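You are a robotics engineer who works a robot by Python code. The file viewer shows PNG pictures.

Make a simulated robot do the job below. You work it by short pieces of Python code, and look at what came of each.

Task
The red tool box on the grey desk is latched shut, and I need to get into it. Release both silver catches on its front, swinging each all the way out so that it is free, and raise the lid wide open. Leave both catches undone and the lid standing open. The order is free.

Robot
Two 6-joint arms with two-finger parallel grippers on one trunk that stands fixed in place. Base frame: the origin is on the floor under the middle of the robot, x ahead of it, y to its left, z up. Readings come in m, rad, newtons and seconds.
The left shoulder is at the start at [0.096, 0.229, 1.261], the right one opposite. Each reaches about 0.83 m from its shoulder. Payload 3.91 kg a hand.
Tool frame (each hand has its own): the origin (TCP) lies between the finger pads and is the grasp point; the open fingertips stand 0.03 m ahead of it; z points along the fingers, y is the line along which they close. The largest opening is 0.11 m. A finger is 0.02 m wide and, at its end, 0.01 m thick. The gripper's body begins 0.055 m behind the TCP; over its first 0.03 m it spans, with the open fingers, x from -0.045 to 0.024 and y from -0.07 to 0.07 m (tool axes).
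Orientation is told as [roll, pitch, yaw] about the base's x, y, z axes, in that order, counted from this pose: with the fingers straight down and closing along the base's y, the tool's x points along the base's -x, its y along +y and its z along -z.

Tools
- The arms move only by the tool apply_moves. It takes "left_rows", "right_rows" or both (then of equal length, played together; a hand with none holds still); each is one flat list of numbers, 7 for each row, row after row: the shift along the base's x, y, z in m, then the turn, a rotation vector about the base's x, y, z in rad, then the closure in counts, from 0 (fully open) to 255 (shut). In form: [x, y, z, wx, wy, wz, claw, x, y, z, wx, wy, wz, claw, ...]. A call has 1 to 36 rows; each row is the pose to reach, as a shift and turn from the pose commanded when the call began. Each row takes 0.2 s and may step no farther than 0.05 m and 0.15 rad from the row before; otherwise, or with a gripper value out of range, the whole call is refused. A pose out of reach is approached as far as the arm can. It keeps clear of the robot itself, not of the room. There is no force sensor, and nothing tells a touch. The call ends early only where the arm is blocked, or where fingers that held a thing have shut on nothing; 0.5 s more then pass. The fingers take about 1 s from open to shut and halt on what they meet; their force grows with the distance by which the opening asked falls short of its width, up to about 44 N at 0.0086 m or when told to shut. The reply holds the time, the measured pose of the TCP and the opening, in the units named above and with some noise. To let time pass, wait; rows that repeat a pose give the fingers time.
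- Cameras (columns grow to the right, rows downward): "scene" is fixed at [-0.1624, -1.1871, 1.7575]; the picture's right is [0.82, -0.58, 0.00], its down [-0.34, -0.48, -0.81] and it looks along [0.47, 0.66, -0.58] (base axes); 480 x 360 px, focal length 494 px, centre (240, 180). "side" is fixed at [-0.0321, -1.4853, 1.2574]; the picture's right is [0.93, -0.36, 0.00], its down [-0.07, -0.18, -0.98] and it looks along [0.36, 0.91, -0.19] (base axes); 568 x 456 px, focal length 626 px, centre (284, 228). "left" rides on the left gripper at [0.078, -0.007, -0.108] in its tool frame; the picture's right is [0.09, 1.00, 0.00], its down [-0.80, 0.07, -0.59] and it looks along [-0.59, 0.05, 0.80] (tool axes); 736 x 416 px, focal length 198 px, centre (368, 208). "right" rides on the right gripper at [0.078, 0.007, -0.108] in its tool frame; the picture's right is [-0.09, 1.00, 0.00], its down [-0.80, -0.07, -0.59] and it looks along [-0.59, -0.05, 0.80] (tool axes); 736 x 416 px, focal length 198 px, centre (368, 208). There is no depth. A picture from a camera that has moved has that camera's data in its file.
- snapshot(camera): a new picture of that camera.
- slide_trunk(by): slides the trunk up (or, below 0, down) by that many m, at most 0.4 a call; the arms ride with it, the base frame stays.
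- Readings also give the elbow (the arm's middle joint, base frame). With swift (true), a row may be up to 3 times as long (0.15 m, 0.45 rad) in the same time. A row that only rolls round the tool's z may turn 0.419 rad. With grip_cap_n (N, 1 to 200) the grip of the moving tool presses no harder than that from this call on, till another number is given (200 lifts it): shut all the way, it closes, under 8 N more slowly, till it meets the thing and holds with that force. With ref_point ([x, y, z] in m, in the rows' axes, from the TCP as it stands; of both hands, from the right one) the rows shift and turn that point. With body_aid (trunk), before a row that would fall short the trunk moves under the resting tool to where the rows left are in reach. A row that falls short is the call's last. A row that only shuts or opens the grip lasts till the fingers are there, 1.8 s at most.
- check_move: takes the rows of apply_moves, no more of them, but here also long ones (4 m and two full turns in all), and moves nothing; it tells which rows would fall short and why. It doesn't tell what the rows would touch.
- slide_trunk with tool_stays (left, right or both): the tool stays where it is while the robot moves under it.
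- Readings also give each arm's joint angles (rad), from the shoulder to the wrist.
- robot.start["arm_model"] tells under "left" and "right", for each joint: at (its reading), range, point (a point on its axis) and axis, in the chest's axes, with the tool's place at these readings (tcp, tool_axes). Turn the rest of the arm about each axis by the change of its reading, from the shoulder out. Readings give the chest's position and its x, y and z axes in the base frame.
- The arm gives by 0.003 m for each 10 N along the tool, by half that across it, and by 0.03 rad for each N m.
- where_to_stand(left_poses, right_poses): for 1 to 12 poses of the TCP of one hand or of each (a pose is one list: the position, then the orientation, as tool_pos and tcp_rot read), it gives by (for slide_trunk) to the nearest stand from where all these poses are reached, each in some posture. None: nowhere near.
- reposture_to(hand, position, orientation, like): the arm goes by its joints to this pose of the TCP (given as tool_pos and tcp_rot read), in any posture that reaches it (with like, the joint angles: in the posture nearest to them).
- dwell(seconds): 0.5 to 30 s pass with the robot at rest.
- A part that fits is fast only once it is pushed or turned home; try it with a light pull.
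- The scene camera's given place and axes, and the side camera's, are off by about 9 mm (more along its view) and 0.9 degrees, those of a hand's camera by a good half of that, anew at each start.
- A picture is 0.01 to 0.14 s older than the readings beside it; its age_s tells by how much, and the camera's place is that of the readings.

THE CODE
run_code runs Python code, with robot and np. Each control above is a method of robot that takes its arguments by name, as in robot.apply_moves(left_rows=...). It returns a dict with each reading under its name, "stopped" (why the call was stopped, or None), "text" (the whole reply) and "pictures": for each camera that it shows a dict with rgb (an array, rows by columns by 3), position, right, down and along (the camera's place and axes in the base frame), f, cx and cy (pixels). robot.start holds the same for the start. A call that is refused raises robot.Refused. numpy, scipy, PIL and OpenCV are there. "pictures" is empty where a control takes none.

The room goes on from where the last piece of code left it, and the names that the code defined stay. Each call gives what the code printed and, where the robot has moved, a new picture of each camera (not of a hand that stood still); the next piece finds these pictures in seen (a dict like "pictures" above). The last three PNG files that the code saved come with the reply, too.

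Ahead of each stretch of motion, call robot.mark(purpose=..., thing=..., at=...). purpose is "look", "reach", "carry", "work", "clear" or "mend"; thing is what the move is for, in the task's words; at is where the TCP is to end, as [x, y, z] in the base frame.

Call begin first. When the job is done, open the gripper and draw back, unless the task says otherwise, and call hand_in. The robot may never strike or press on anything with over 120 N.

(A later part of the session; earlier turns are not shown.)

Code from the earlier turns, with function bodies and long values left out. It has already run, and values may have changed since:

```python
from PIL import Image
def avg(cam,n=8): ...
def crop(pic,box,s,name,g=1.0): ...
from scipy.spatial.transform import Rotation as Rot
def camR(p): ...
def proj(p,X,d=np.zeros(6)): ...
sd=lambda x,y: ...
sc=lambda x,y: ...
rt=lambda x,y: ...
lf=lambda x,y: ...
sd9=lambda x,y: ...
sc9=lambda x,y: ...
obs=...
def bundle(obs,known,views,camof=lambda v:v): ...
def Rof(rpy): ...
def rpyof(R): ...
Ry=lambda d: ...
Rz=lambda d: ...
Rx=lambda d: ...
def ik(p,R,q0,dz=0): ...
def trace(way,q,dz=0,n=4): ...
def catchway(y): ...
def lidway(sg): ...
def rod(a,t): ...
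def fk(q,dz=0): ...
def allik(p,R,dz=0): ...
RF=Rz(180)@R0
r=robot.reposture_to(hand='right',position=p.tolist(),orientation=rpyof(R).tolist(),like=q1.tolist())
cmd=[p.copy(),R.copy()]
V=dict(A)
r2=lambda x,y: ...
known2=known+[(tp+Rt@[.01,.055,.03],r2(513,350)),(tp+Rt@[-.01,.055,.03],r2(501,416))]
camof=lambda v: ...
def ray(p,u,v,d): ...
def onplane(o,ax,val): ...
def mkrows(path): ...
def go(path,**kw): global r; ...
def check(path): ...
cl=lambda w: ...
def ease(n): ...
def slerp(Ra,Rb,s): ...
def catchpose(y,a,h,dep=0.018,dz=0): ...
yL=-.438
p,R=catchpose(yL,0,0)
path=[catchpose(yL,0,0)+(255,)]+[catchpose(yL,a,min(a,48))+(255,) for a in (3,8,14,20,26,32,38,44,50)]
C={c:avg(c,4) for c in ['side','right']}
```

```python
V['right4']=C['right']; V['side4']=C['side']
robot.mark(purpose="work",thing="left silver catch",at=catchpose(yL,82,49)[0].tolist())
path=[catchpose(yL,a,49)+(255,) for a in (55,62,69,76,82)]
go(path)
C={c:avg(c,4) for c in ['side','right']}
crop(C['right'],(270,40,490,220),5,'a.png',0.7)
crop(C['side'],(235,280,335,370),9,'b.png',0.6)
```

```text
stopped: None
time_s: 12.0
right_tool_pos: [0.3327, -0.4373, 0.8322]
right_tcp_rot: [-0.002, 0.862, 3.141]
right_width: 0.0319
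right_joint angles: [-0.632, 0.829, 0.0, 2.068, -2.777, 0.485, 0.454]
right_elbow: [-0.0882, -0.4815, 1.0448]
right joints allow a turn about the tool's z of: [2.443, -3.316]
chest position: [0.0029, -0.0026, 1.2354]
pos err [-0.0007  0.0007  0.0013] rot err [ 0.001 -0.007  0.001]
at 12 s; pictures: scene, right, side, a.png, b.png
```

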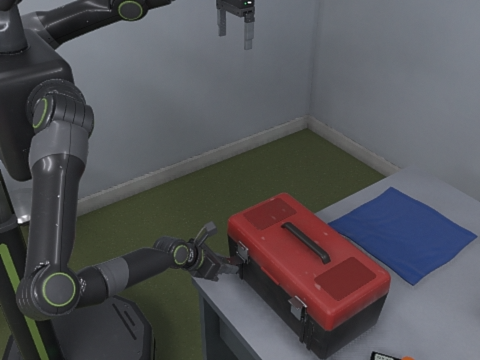

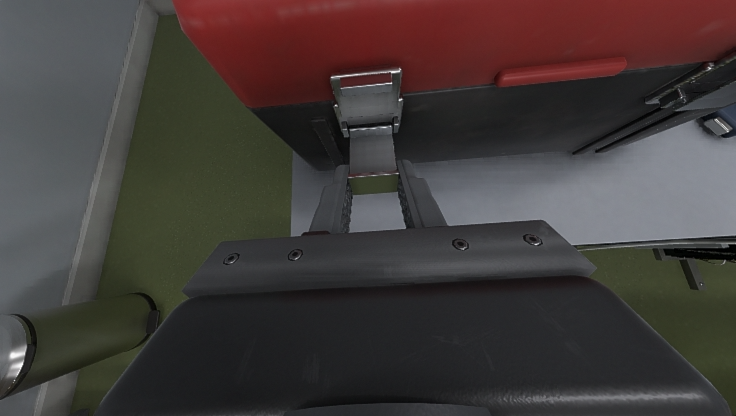

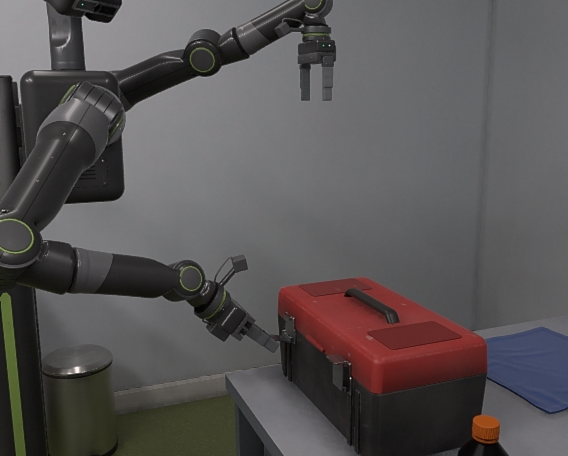

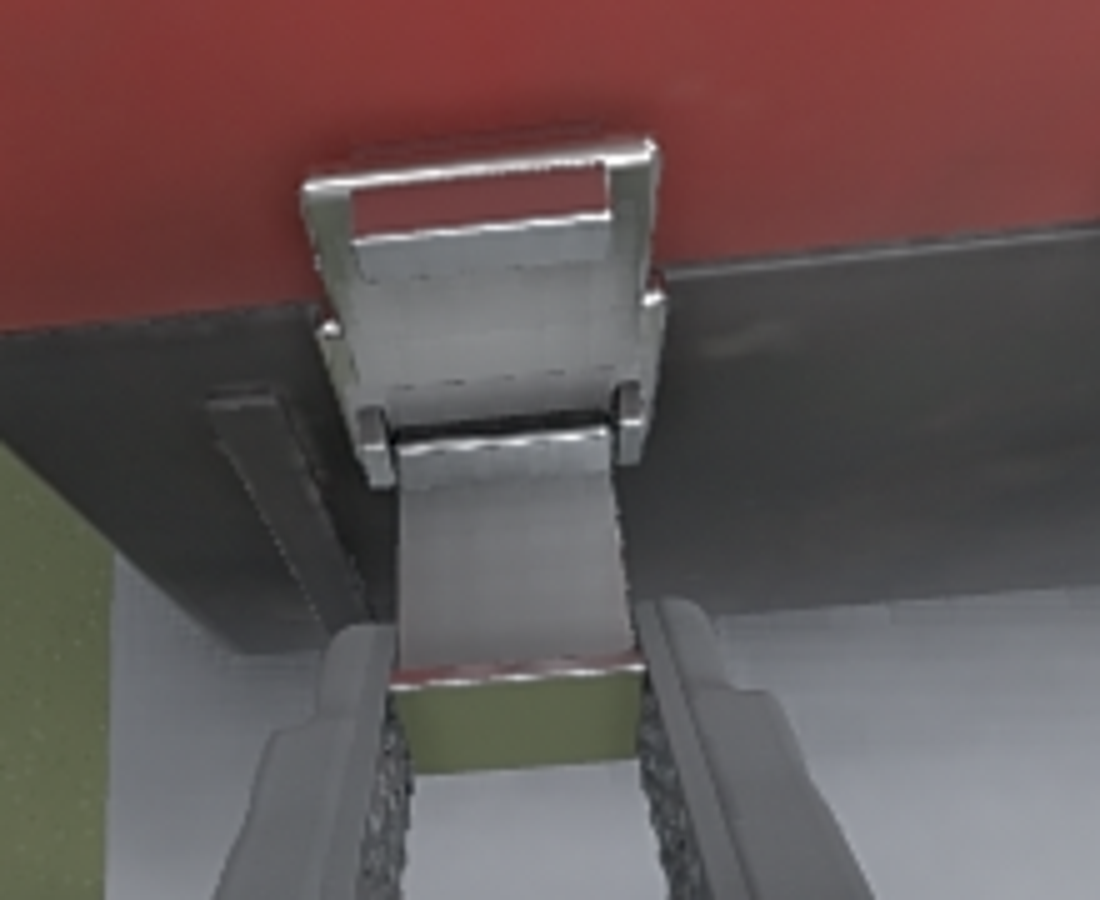

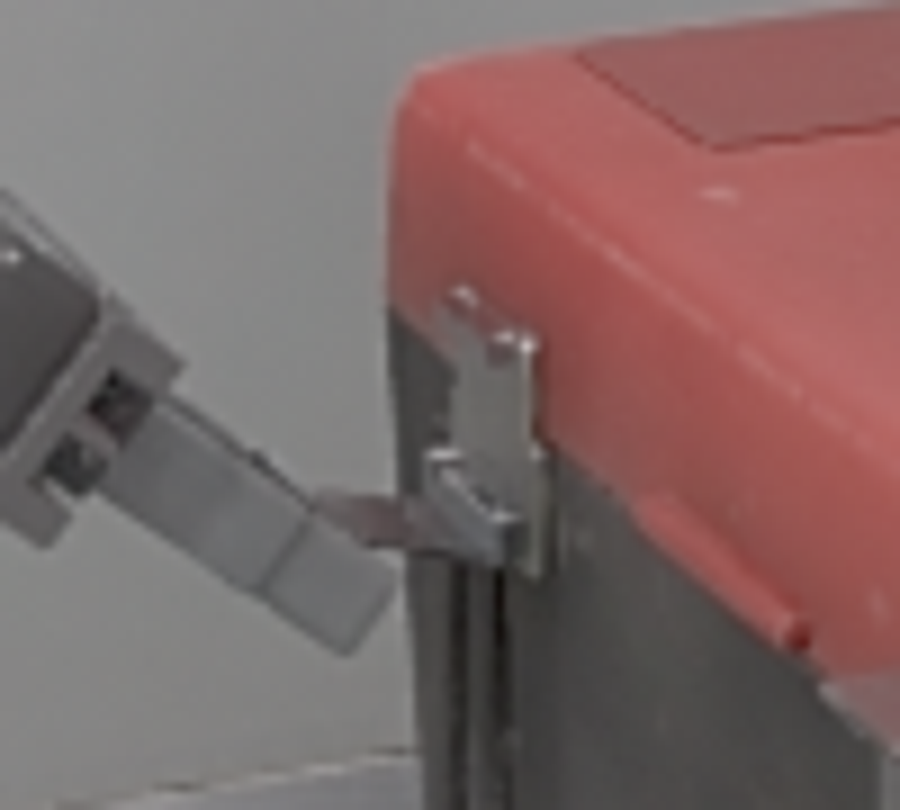

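```python
V['right5']=C['right']; V['side5']=C['side']
r4=lambda x,y:('right4',270+x/5,40+y/5); r5=lambda x,y:('right5',270+x/5,40+y/5)
obs['Ltab_l'].append(('right3',290+382/6,100+575/6)); obs['Ltab_r'].append(('right3',290+654/6,100+558/6))
obs['spot1'].append(('right3',467,103))
obs['keep_l']=[r4(345,355),r5(310,188),('side',235+462/9,280+297/9),('right2',330+215/12,90+300/12)]
obs['keep_r']=[r4(640,318),r5(650,147),('side',235+526/9,280+343/9),('right2',330+712/12,90+255/12)]
obs['ear_l']=[r4(400,573),r5(381,487)]
obs['ear_r']=[r4(624,553),r5(629,463)]
obs['ribtop']=[r4(246,503),r5(206,405)]
D,X=bundle(obs,known2,V,camof)
def ang(p,pin=(.384,.824)): return round(np.degrees(np.arctan2(pin[0]-p[0],p[2]-pin[1])),1),round(np.hypot(pin[0]-p[0],p[2]-pin[1]),4)
yl,yr=X['Ltab_l'][1],X['Ltab_r'][1]
print('tab0',ang(X['Ltab_l']),ang(X['Ltab_r']))
def edge(o1,o2,w=0.0318):
    c,d1=ray(V[o1[0]],o1[1],o1[2],D['right']); c,d2=ray(V[o2[0]],o2[1],o2[2],D['right'])
    t=np.linalg.lstsq(np.c_[d1,-d2],[0,w,0],rcond=None)[0]; return (c+(d1*t[0]+d2*t[1])/2).round(4)
for n,a,b in [('tab50',r4(411,785),r4(638,769)),('hook50',r4(392,645),r4(637,622)),('tab82',r5(413,776),r5(636,760)),('hook82',r5(390,688),r5(645,667))]:
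    e=edge(a,b); print(n,e,ang(e))
```

```text
scene [ 0.0029  0.0026  0.0061 -0.0091  0.0074  0.0024]
side [ 0.0001  0.0001  0.0058 -0.0012  0.0026  0.0138]
right [-0.0037  0.0051  0.0078 -0.0051 -0.0023  0.001 ]
left [-0.0036  0.0027 -0.0021  0.0079  0.0001  0.005 ]
spot1 [ 0.4257 -0.4767  0.8984] [0.5, 0.3, 0.2, 1.8, 0.7]
spot2 [ 0.5637 -0.556   0.8992] [0.3, 0.4, 0.5, 0.2]
spot3 [ 0.4941 -0.4326  0.9013] [0.1, 0.2, 0.3, 0.0]
spot4 [ 0.5363 -0.4232  0.9009] [0.1, 0.1, 0.1, 0.0]
spot5 [ 0.5416 -0.3662  0.8981] [0.1, 0.3, 0.2]
spot6 [ 0.4284 -0.6736  0.8986] [0.2, 0.1, 0.5]
desk [ 0.291  -0.3314  0.7209] [0.4, 0.9, 0.2, 0.2]
Ltab_l [ 0.3666 -0.4224  0.8679] [0.6, 0.1, 0.5, 0.7, 0.1]
Ltab_r [ 0.3669 -0.4543  0.869 ] [0.4, 0.5, 0.6, 1.0, 0.3]
Rtab_l [ 0.3664 -0.6476  0.8678] [0.6, 0.6, 0.3, 0.0]
Rtab_r [ 0.3666 -0.6783  0.8689] [0.4, 0.6, 0.1, 0.1]
Rhook_r [ 0.3877 -0.6775  0.8677] [0.7, 1.0, 1.7]
Lhook_r [ 0.3877 -0.4539  0.8695] [0.6, 0.9, 0.7]
Rbot_r [ 0.3786 -0.6777  0.8212] [0.1, 0.2]
Rbot_l [ 0.3785 -0.6474  0.8211] [0.2, 0.3, 0.3, 0.0]
Lbot_r [ 0.379  -0.4527  0.8215] [0.1, 0.4, 0.3]
Lbot_l [ 0.379  -0.4222  0.8209] [0.2, 0.5, 0.1]
lip_r [ 0.3897 -0.5853  0.8507] [0.8, 0.5, 0.1]
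lip_l [ 0.3896 -0.5166  0.8506] [0.5, 0.4, 0.5, 0.1]
cloth1 [ 1.0658 -0.3813  0.7227] [0.2, 0.1, 0.2]
cloth2 [ 1.0826 -0.7031  0.7212] [0.3, 0.8]
cloth3 [ 0.7622 -0.7174  0.724 ] [0.6, 0.4, 0.3]
padR_br [ 0.5615 -0.7298  0.899 ] [0.3, 0.4, 0.1]
padR_bl [ 0.5608 -0.6506  0.9002] [0.4, 0.4, 0.2]
padR_fr [ 0.4349 -0.7308  0.8982] [0.2, 0.4, 0.3]
padL_fl [ 0.4352 -0.371   0.8994] [0.4, 0.6, 0.3]
padL_fr [ 0.4357 -0.4486  0.8983] [0.3, 0.2, 0.7]
padL_br [ 0.5629 -0.4488  0.8987] [0.3, 0.3, 0.2, 0.2]
padL_bl [ 0.5618 -0.3704  0.9006] [0.3, 0.7, 0.2, 0.0]
rib1 [ 0.3943 -0.4267  0.7257] [0.2, 0.2, 0.5]
rib2 [ 0.3948 -0.6761  0.7245] [0.1, 0.4, 0.3]
seamFR [ 0.3998 -0.7489  0.8431] [0.3, 0.5]
seamBR [ 0.5895 -0.7533  0.8442] [0.3, 0.6]
Rpin [ 0.3837 -0.6797  0.8237] [0.1, 0.2]
Lpin [ 0.3834 -0.4567  0.8247] [0.0, 0.1]
keep_l [ 0.3905 -0.4196  0.8652] [1.6, 0.4, 0.6, 0.3]
keep_r [ 0.3903 -0.4562  0.8659] [2.4, 0.4, 0.3, 0.2]
ear_l [ 0.3901 -0.4173  0.8089] [0.2, 0.2]
ear_r [ 0.3891 -0.4576  0.8107] [0.1, 0.1]
ribtop [ 0.4009 -0.3916  0.8187] [0.0, 0.0]
[0.5, 0.4, 0.1, 0.6, 0.7, 0.3, 0.4, 0.2, 0.1, 1.2, 1.0, 1.9, 4.8, 2.3]
tab0 (21.6, 0.0472) (20.8, 0.0481)
tab50 [ 0.341  -0.4376  0.8408] (68.7, 0.0462)
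hook50 [ 0.3565 -0.4378  0.8547] (41.9, 0.0412)
tab82 [ 0.338  -0.4377  0.8173] (98.3, 0.0465)
hook82 [ 0.3439 -0.4379  0.8368] (72.3, 0.0421)
at 12 s; pictures: none, as the robot has not moved
```

```python
robot.mark(purpose="work",thing="left silver catch",at=catchpose(yL,102,50)[0].tolist())
path=[catchpose(yL,a,50)+(255,) for a in (87,92,97,102)]
go(path)
C={c:avg(c,4) for c in ['side','right']}
crop(C['right'],(270,40,490,220),5,'a.png',0.7)
crop(C['side'],(235,280,335,370),9,'b.png',0.6)
```

```text
stopped: None
time_s: 13.2
right_tool_pos: [0.3348, -0.4369, 0.8199]
right_tcp_rot: [0.0, 0.879, 3.139]
right_width: 0.0319
right_joint angles: [-0.613, 0.777, 0.0, 2.025, -2.759, 0.457, 0.382]
right_elbow: [-0.0905, -0.4696, 1.0356]
right joints allow a turn about the tool's z of: [2.618, -3.316]
chest position: [0.0012, -0.0029, 1.2374]
pos err [-0.0023  0.0011  0.0016] rot err [-0.    -0.006 -0.003]
at 13 s; pictures: scene, right, side, a.png, b.png
```

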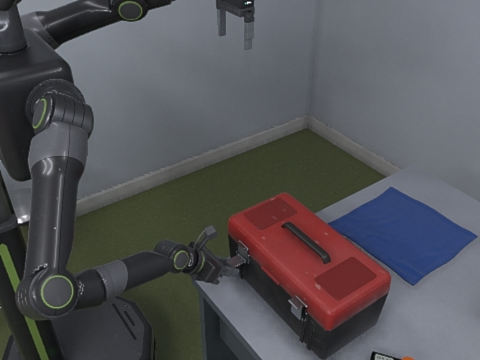

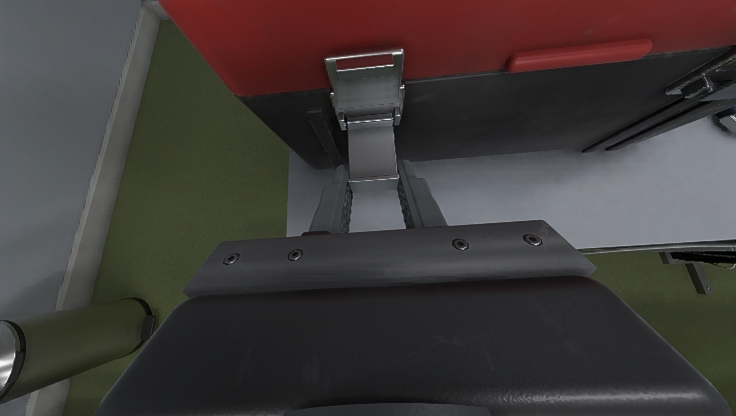

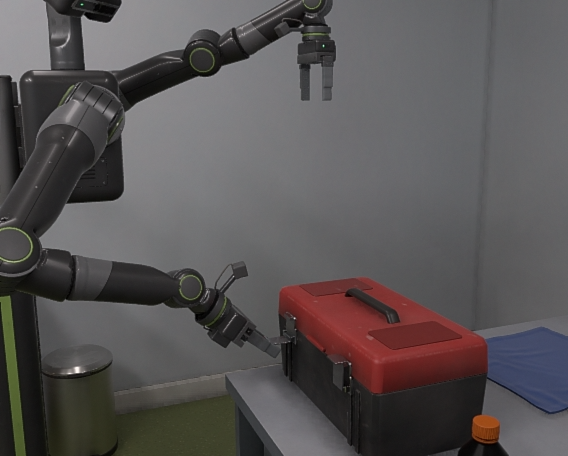

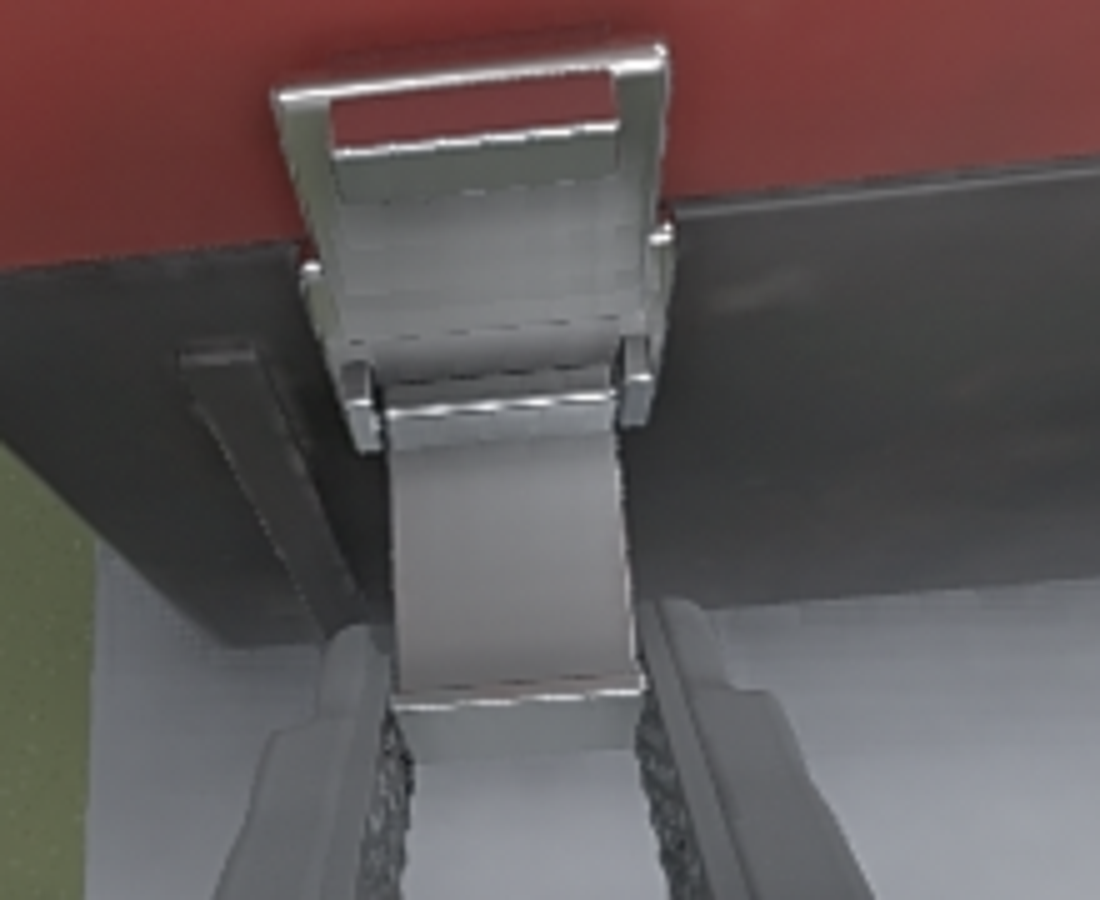

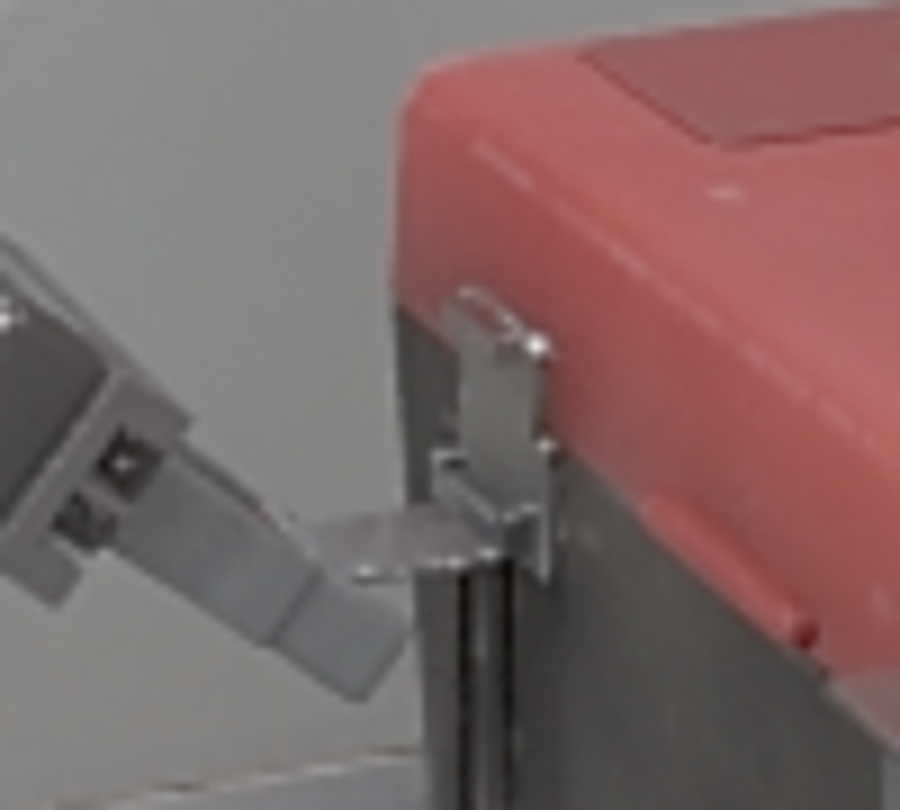

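```python
V['right6']=C['right']; V['side6']=C['side']
r6=lambda x,y:('right6',270+x/5,40+y/5)
for n,a,b in [('tab102',r6(413,763),r6(636,747)),('hook102',r6(391,709),r6(644,688))]:
    e=edge(a,b); print(n,e,ang(e))
print('keeper',[edge(a,b,.0366) for a,b in [(r4(345,355),r4(640,318)),(r5(310,188),r5(650,147)),(r6(282,98),r6(658,50))]])
print('knuckle',[edge(a,b,.031) for a,b in [(r4(416,535),r4(608,516)),(r5(396,448),r5(610,427)),(r6(386,412),r6(616,393))]])
ims=[crop(V[k],(262,312,306,356),10,'a.png',0.6) for k in ['side','side4','side5','side6']]
from PIL import ImageDraw
im=Image.new('RGB',(880,880))
for i,a in enumerate(ims):
    d=ImageDraw.Draw(a)
    u=(proj(V['side'],[.384,-.4543,.824],D['side'])-[262,312])*10; d.ellipse([u[0]-2,u[1]-2,u[0]+2,u[1]+2],fill='lime')
    im.paste(a,(440*(i%2),440*(i//2)))
im.save('a.png')
crop(seen['scene'],(205,225,275,295),12,'b.png',0.7)
```

```text
tab102 [ 0.3424 -0.4363  0.8076] (111.5, 0.0447)
hook102 [ 0.3439 -0.4362  0.8253] (88.1, 0.0401)
keeper [array([ 0.3899, -0.4378,  0.8678]), array([ 0.3908, -0.4379,  0.865 ]), array([ 0.3922, -0.4365,  0.8662])]
knuckle [array([ 0.3862, -0.4382,  0.829 ]), array([ 0.3852, -0.438 ,  0.8259]), array([ 0.386 , -0.4368,  0.8263])]
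at 13 s; pictures: a.png, b.png
```

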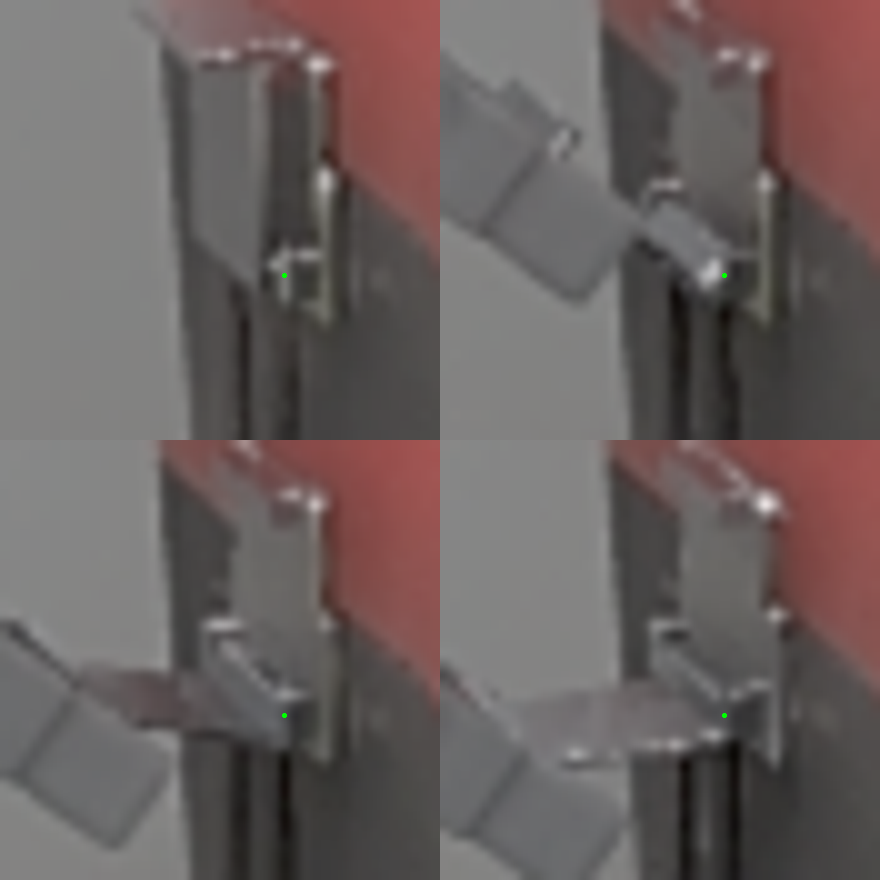

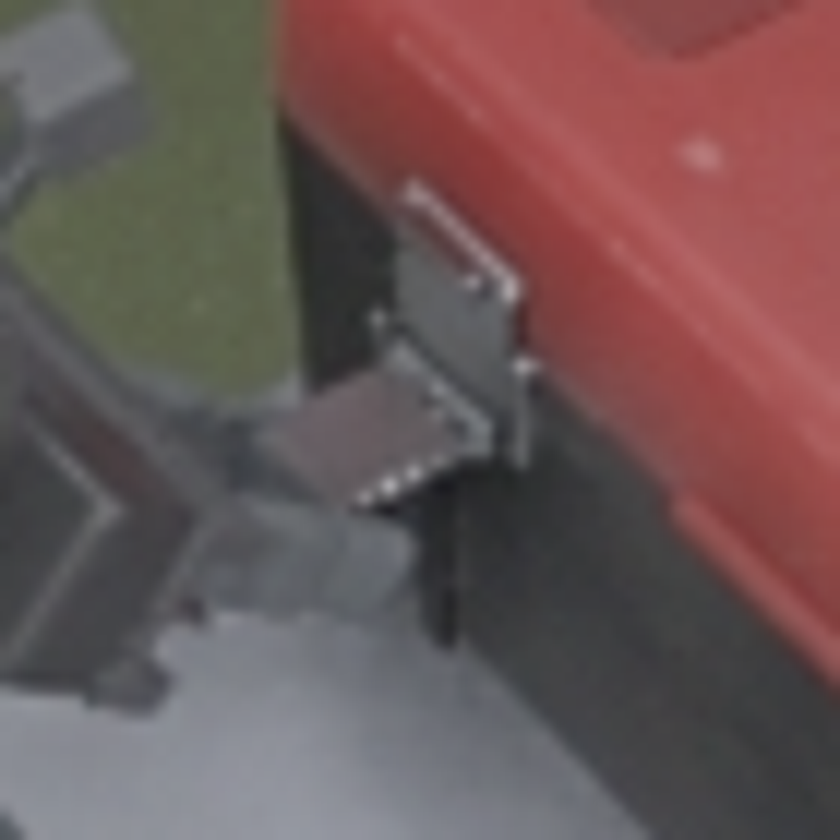

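```python
pin=np.array([.3855,yL,.824]); G=np.array([.3425,yL,.815]); p0=cmd[0].copy()
path=[(p0+(pin+Ry(-a)@(G-pin)-G)+[-.0015,0,0],cmd[1],255) for a in (4,8,12,16)]
robot.mark(purpose="work",thing="left silver catch",at=path[-1][0].tolist())
go(path,grip_cap_n=6)
C={c:avg(c,4) for c in ['side','right']}
crop(C['right'],(270,20,490,200),5,'a.png',0.7)
crop(C['side'],(235,280,335,370),9,'b.png',0.6)
```

```text
stopped: None
time_s: 14.4
right_tool_pos: [0.3403, -0.4364, 0.8086]
right_tcp_rot: [0.001, 0.874, -3.138]
right_width: 0.0321
right_joint angles: [-0.588, 0.74, 0.0, 1.981, -2.71, 0.454, 0.295]
right_elbow: [-0.0816, -0.4589, 1.0217]
right joints allow a turn about the tool's z of: [2.618, -3.316]
chest position: [0.0024, -0.0029, 1.2371]
pos err [0.0006 0.0016 0.0018] rot err [-0.001 -0.001  0.003]
at 14 s; pictures: scene, right, side, a.png, b.png
```

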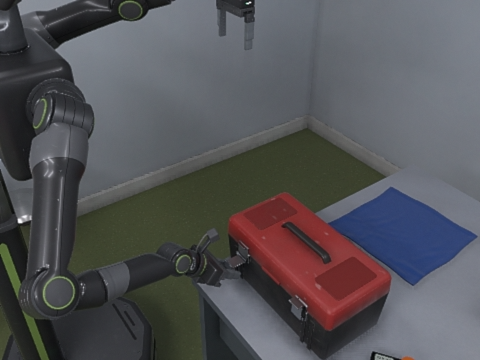

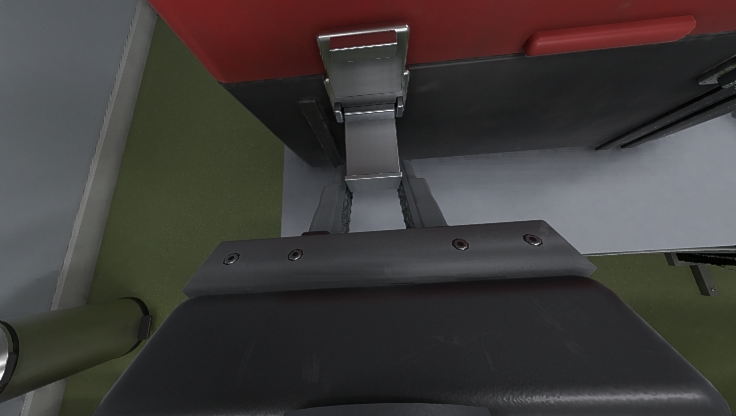

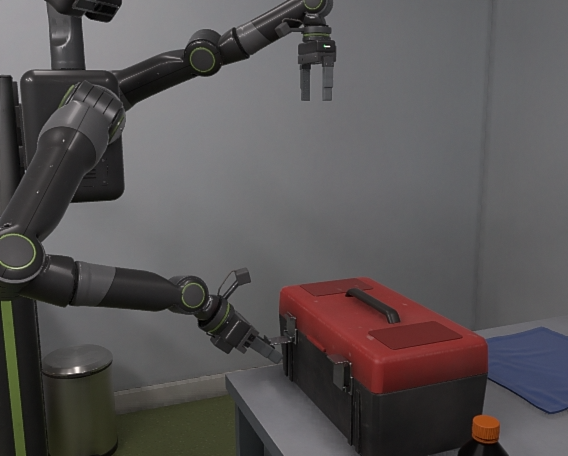

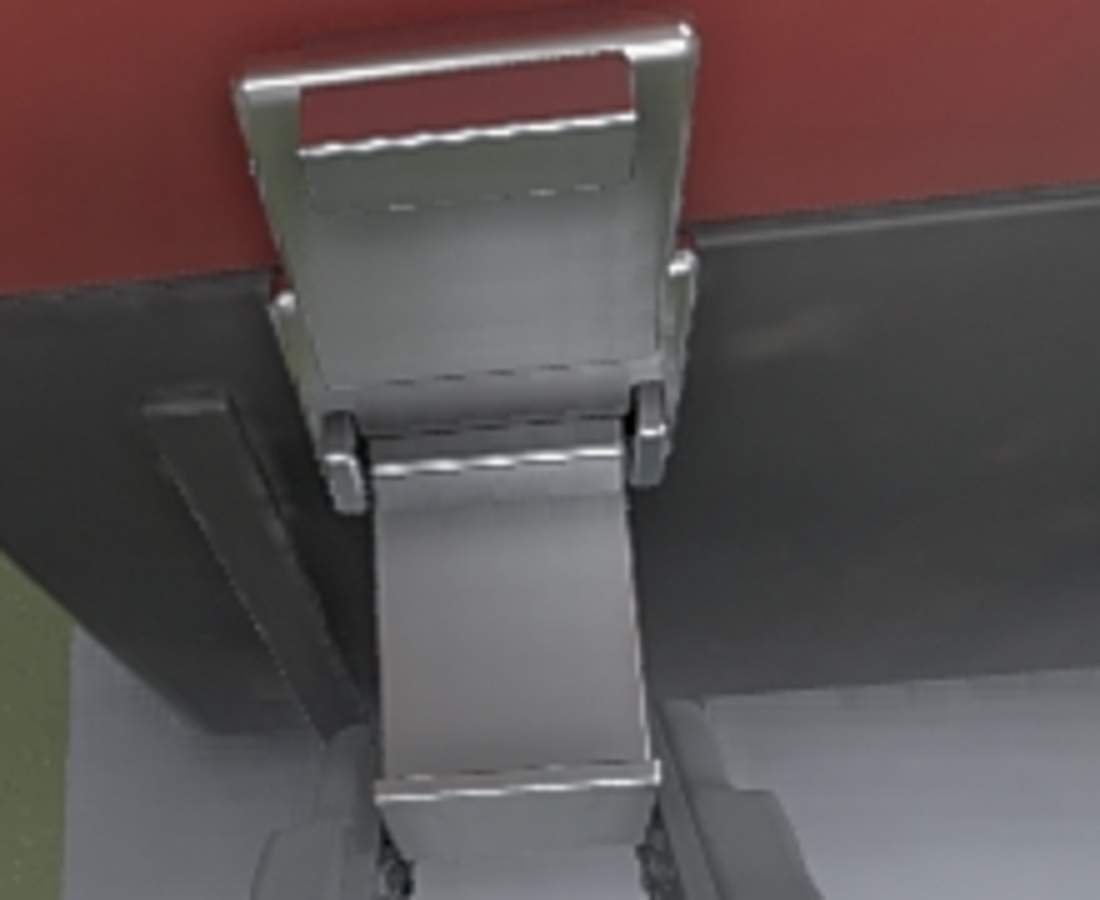

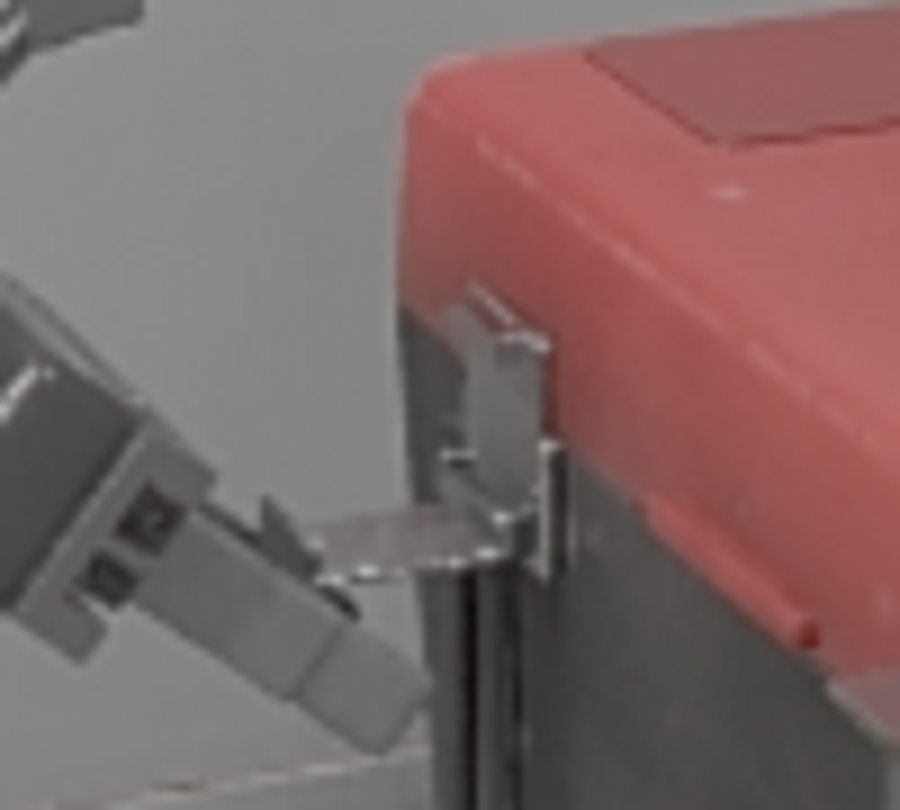

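```python
import cv2
V['right7']=C['right']; V['side7']=C['side']; V['scene7']=avg('scene',4)
def shift(pa,pb,box):
    x0,y0,x1,y1=box
    a=pa['rgb'][y0:y1,x0:x1].mean(2).astype(np.float32); b=pb['rgb'].mean(2).astype(np.float32)
    W=np.array([[1,0,x0],[0,1,y0]],np.float32)
    cc,W=cv2.findTransformECC(a,b,W,cv2.MOTION_TRANSLATION,(3,100,1e-5),None,1)
    return (W[:,2]-[x0,y0]).round(2),round(cc,3)
print(shift(V['side'],V['side7'],(325,352,356,396)),shift(V['scene'],V['scene7'],(286,292,311,324)))
print(shift(V['side'],V['side7'],(340,284,405,328)),shift(V['scene'],V['scene7'],(278,218,335,268)))
from scipy.interpolate import CubicSpline
from math import comb
def bez(P,s):
    P=np.array(P); n=len(P)-1
    return sum(comb(n,i)*s**i*(1-s)**(n-i)*P[i] for i in range(n+1))
yR=-.6615
pg,Rg=catchpose(yR,0,0)
Pz=[cmd[0],[.318,yL,.87],[.32,yL,.90],[.325,yR,.905],[.335,yR,.90],[.36,yR,.888],pg]
n=14
ss=[0.5*(i/n)+0.5*e for i,e in zip(range(1,n+1),ease(n))]
path=[(cmd[0],cmd[1],cl(.06))]+[(bez(Pz,s),slerp(cmd[1],Rg,min(1,s*1.1)),cl(.06)) for s in ss]
for p,R,c in path: print(p.round(3),'tip',(p+.03*R[:,2]).round(3))
sw=[catchpose(yR,a,a)+(255,) for a in (3,8,14,20,26,32,38,43,48,53,58,64,70,76,82,87,92,95)]
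check(path+sw)
```

```text
(array([ 0.39, -0.43]), 0.913) (array([ 0.14, -0.34]), 0.939)
(array([ 0.59, -0.15]), 0.994) (array([ 0.42, -0.26]), 0.994)
[ 0.34  -0.438  0.807] tip [ 0.363 -0.438  0.788]
[ 0.335 -0.438  0.822] tip [ 0.357 -0.438  0.802]
[ 0.33  -0.441  0.839] tip [ 0.351 -0.441  0.817]
[ 0.326 -0.451  0.856] tip [ 0.346 -0.451  0.833]
[ 0.324 -0.471  0.871] tip [ 0.342 -0.471  0.847]
[ 0.324 -0.504  0.883] tip [ 0.34  -0.504  0.858]
[ 0.326 -0.544  0.892] tip [ 0.34  -0.544  0.865]
[ 0.33  -0.585  0.896] tip [ 0.341 -0.585  0.868]
[ 0.335 -0.619  0.897] tip [ 0.344 -0.619  0.868]
[ 0.342 -0.642  0.895] tip [ 0.349 -0.642  0.866]
[ 0.35  -0.655  0.892] tip [ 0.354 -0.655  0.862]
[ 0.358 -0.66   0.888] tip [ 0.36  -0.66   0.858]
[ 0.365 -0.661  0.884] tip [ 0.365 -0.661  0.854]
[ 0.37  -0.661  0.881] tip [ 0.37  -0.661  0.851]
[ 0.374 -0.662  0.878] tip [ 0.374 -0.662  0.848]
every row is in reach
at 14 s; pictures: scene, side
```

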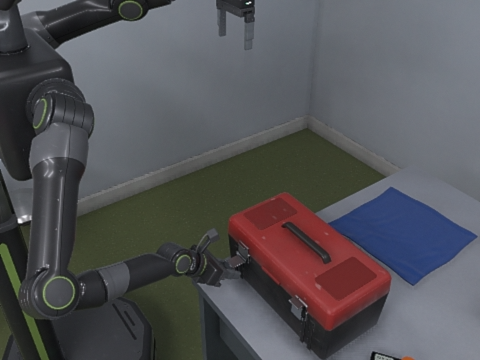

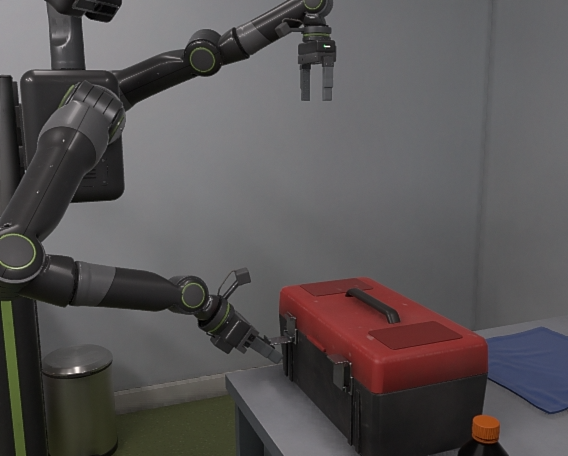

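```python
yR=-.662
pg,Rg=catchpose(yR,0,0)
Pz=[cmd[0],[.32,yL,.85],[.31,yL,.89],[.315,yL,.905],[.32,yR,.91],[.33,yR,.905],[.355,yR,.893],pg]
path=[(bez(Pz,s),slerp(cmd[1],Rg,min(1,s*1.1)),cl(.066)) for s in ss]
for p,R,c in path: print(p.round(3),'tip',(p+.03*R[:,2]).round(3))
robot.mark(purpose="clear",thing="left silver catch",at=cmd[0].tolist())
go([(cmd[0],cmd[1],cl(.066))],grip_cap_n=10)
assert r['right_width']>.06
robot.mark(purpose="reach",thing="right silver catch",at=pg.tolist())
go(path)
C={c:avg(c,4) for c in ['side','right']}
crop(C['right'],(290,100,450,220),6,'a.png',0.8)
crop(C['side'],(260,300,370,400),9,'b.png',0.6)
```

```text
[ 0.334 -0.438  0.819] tip [ 0.356 -0.438  0.799]
[ 0.328 -0.439  0.835] tip [ 0.35  -0.439  0.813]
[ 0.323 -0.442  0.851] tip [ 0.343 -0.442  0.829]
[ 0.319 -0.451  0.868] tip [ 0.337 -0.451  0.844]
[ 0.317 -0.472  0.882] tip [ 0.334 -0.472  0.857]
[ 0.318 -0.507  0.893] tip [ 0.332 -0.507  0.866]
[ 0.321 -0.55   0.899] tip [ 0.333 -0.55   0.872]
[ 0.326 -0.593  0.902] tip [ 0.335 -0.593  0.873]
[ 0.334 -0.628  0.901] tip [ 0.34  -0.628  0.872]
[ 0.342 -0.649  0.898] tip [ 0.346 -0.649  0.868]
[ 0.352 -0.658  0.893] tip [ 0.354 -0.658  0.863]
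[ 0.361 -0.661  0.887] tip [ 0.361 -0.661  0.857]
[ 0.368 -0.662  0.882] tip [ 0.368 -0.662  0.852]
[ 0.374 -0.662  0.878] tip [ 0.374 -0.662  0.848]
stopped: None
time_s: 15.3
right_tool_pos: [0.3402, -0.4384, 0.8068]
right_tcp_rot: [-0.001, 0.874, -3.14]
right_width: 0.066
right_joint angles: [-0.586, 0.737, 0.0, 1.974, -2.704, 0.449, 0.286]
right_elbow: [-0.0837, -0.4589, 1.0202]
right joints allow a turn about the tool's z of: [2.618, -3.316]
chest position: [0.0036, -0.0035, 1.2374]
pos err [ 0.0005 -0.0004 -0.    ] rot err [ 0.001 -0.001  0.002]
stopped: None
time_s: 18.6
right_tool_pos: [0.3746, -0.6598, 0.8784]
right_tcp_rot: [-0.006, 0.0, -3.137]
right_width: 0.066
right_joint angles: [0.0, 1.199, 0.0, 1.272, -1.925, 1.461, -0.283]
right_elbow: [0.1002, -0.5602, 1.1091]
right joints allow a turn about the tool's z of: [3.142, -2.618]
chest position: [0.0045, -0.0046, 1.2378]
pos err [0.0006 0.0022 0.0004] rot err [0.006 0.    0.005]
at 19 s; pictures: scene, right, side, a.png, b.png
```

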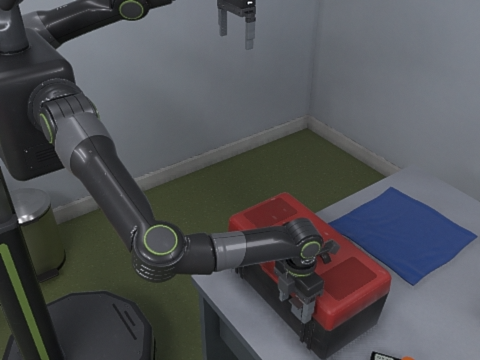

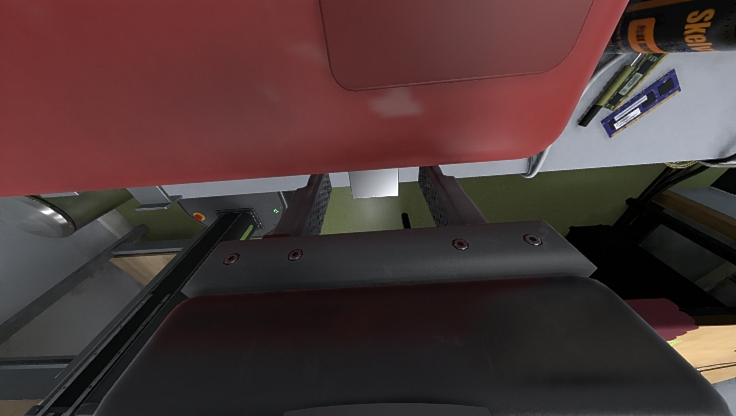

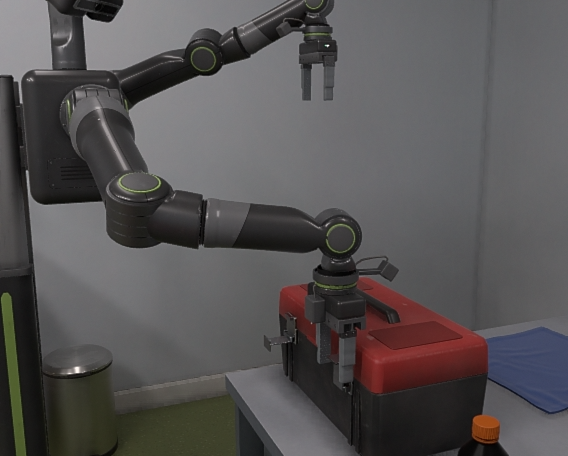

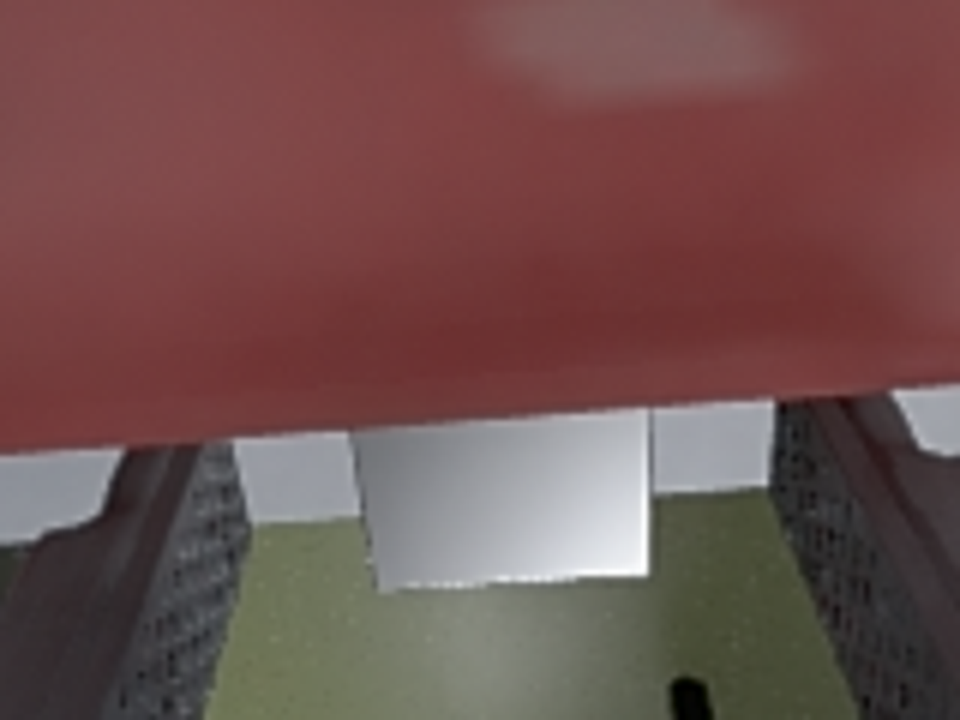

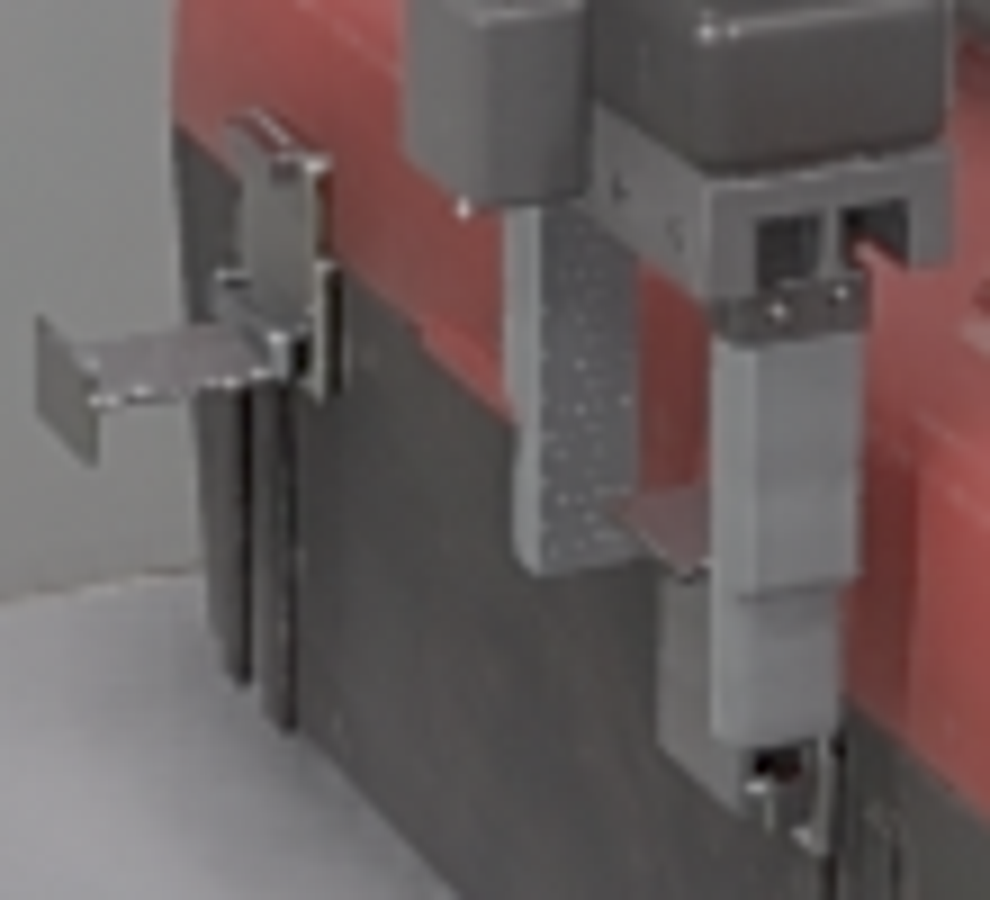

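```python
def catch2(y,a,h):
    pin=np.array([.3832,y,.8245]); G=np.array([.374,y,.867]); R=Ry(-h)@RF
    return pin+Ry(-a)@(G-pin)-.011*R[:,2],R
aa=(3,8,14,20,26,32,38,43,48,53,58,64,70,76,82,88,93,97)
hh=[a if a<=70 else 70+(a-70)*.45 for a in aa]
path=[catch2(yR,0,0)+(255,)]+[catch2(yR+.001*min(1,a/40),a,h)+(255,) for a,h in zip(aa,hh)]
robot.mark(purpose="work",thing="right silver catch",at=path[-1][0].tolist())
go(path,grip_cap_n=12)
C={c:avg(c,4) for c in ['side','right','scene']}
crop(C['right'],(150,40,490,220),4,'a.png',0.7)
crop(C['side'],(260,300,380,410),9,'b.png',0.6)
```

```text
stopped: None
time_s: 25.5
right_tool_pos: [0.3319, -0.6611, 0.8123]
right_tcp_rot: [0.006, 1.438, -3.137]
right_width: 0.0322
right_joint angles: [-0.387, 0.88, 0.0, 0.969, 0.171, 0.838, -2.402]
right_elbow: [-0.016, -0.5024, 1.0302]
right joints allow a turn about the tool's z of: [5.411, -0.524]
chest position: [0.0035, -0.0028, 1.2378]
pos err [ 0.0007 -0.0001  0.0006] rot err [-0.001 -0.004 -0.001]
at 25 s; pictures: scene, right, side, a.png, b.png
```

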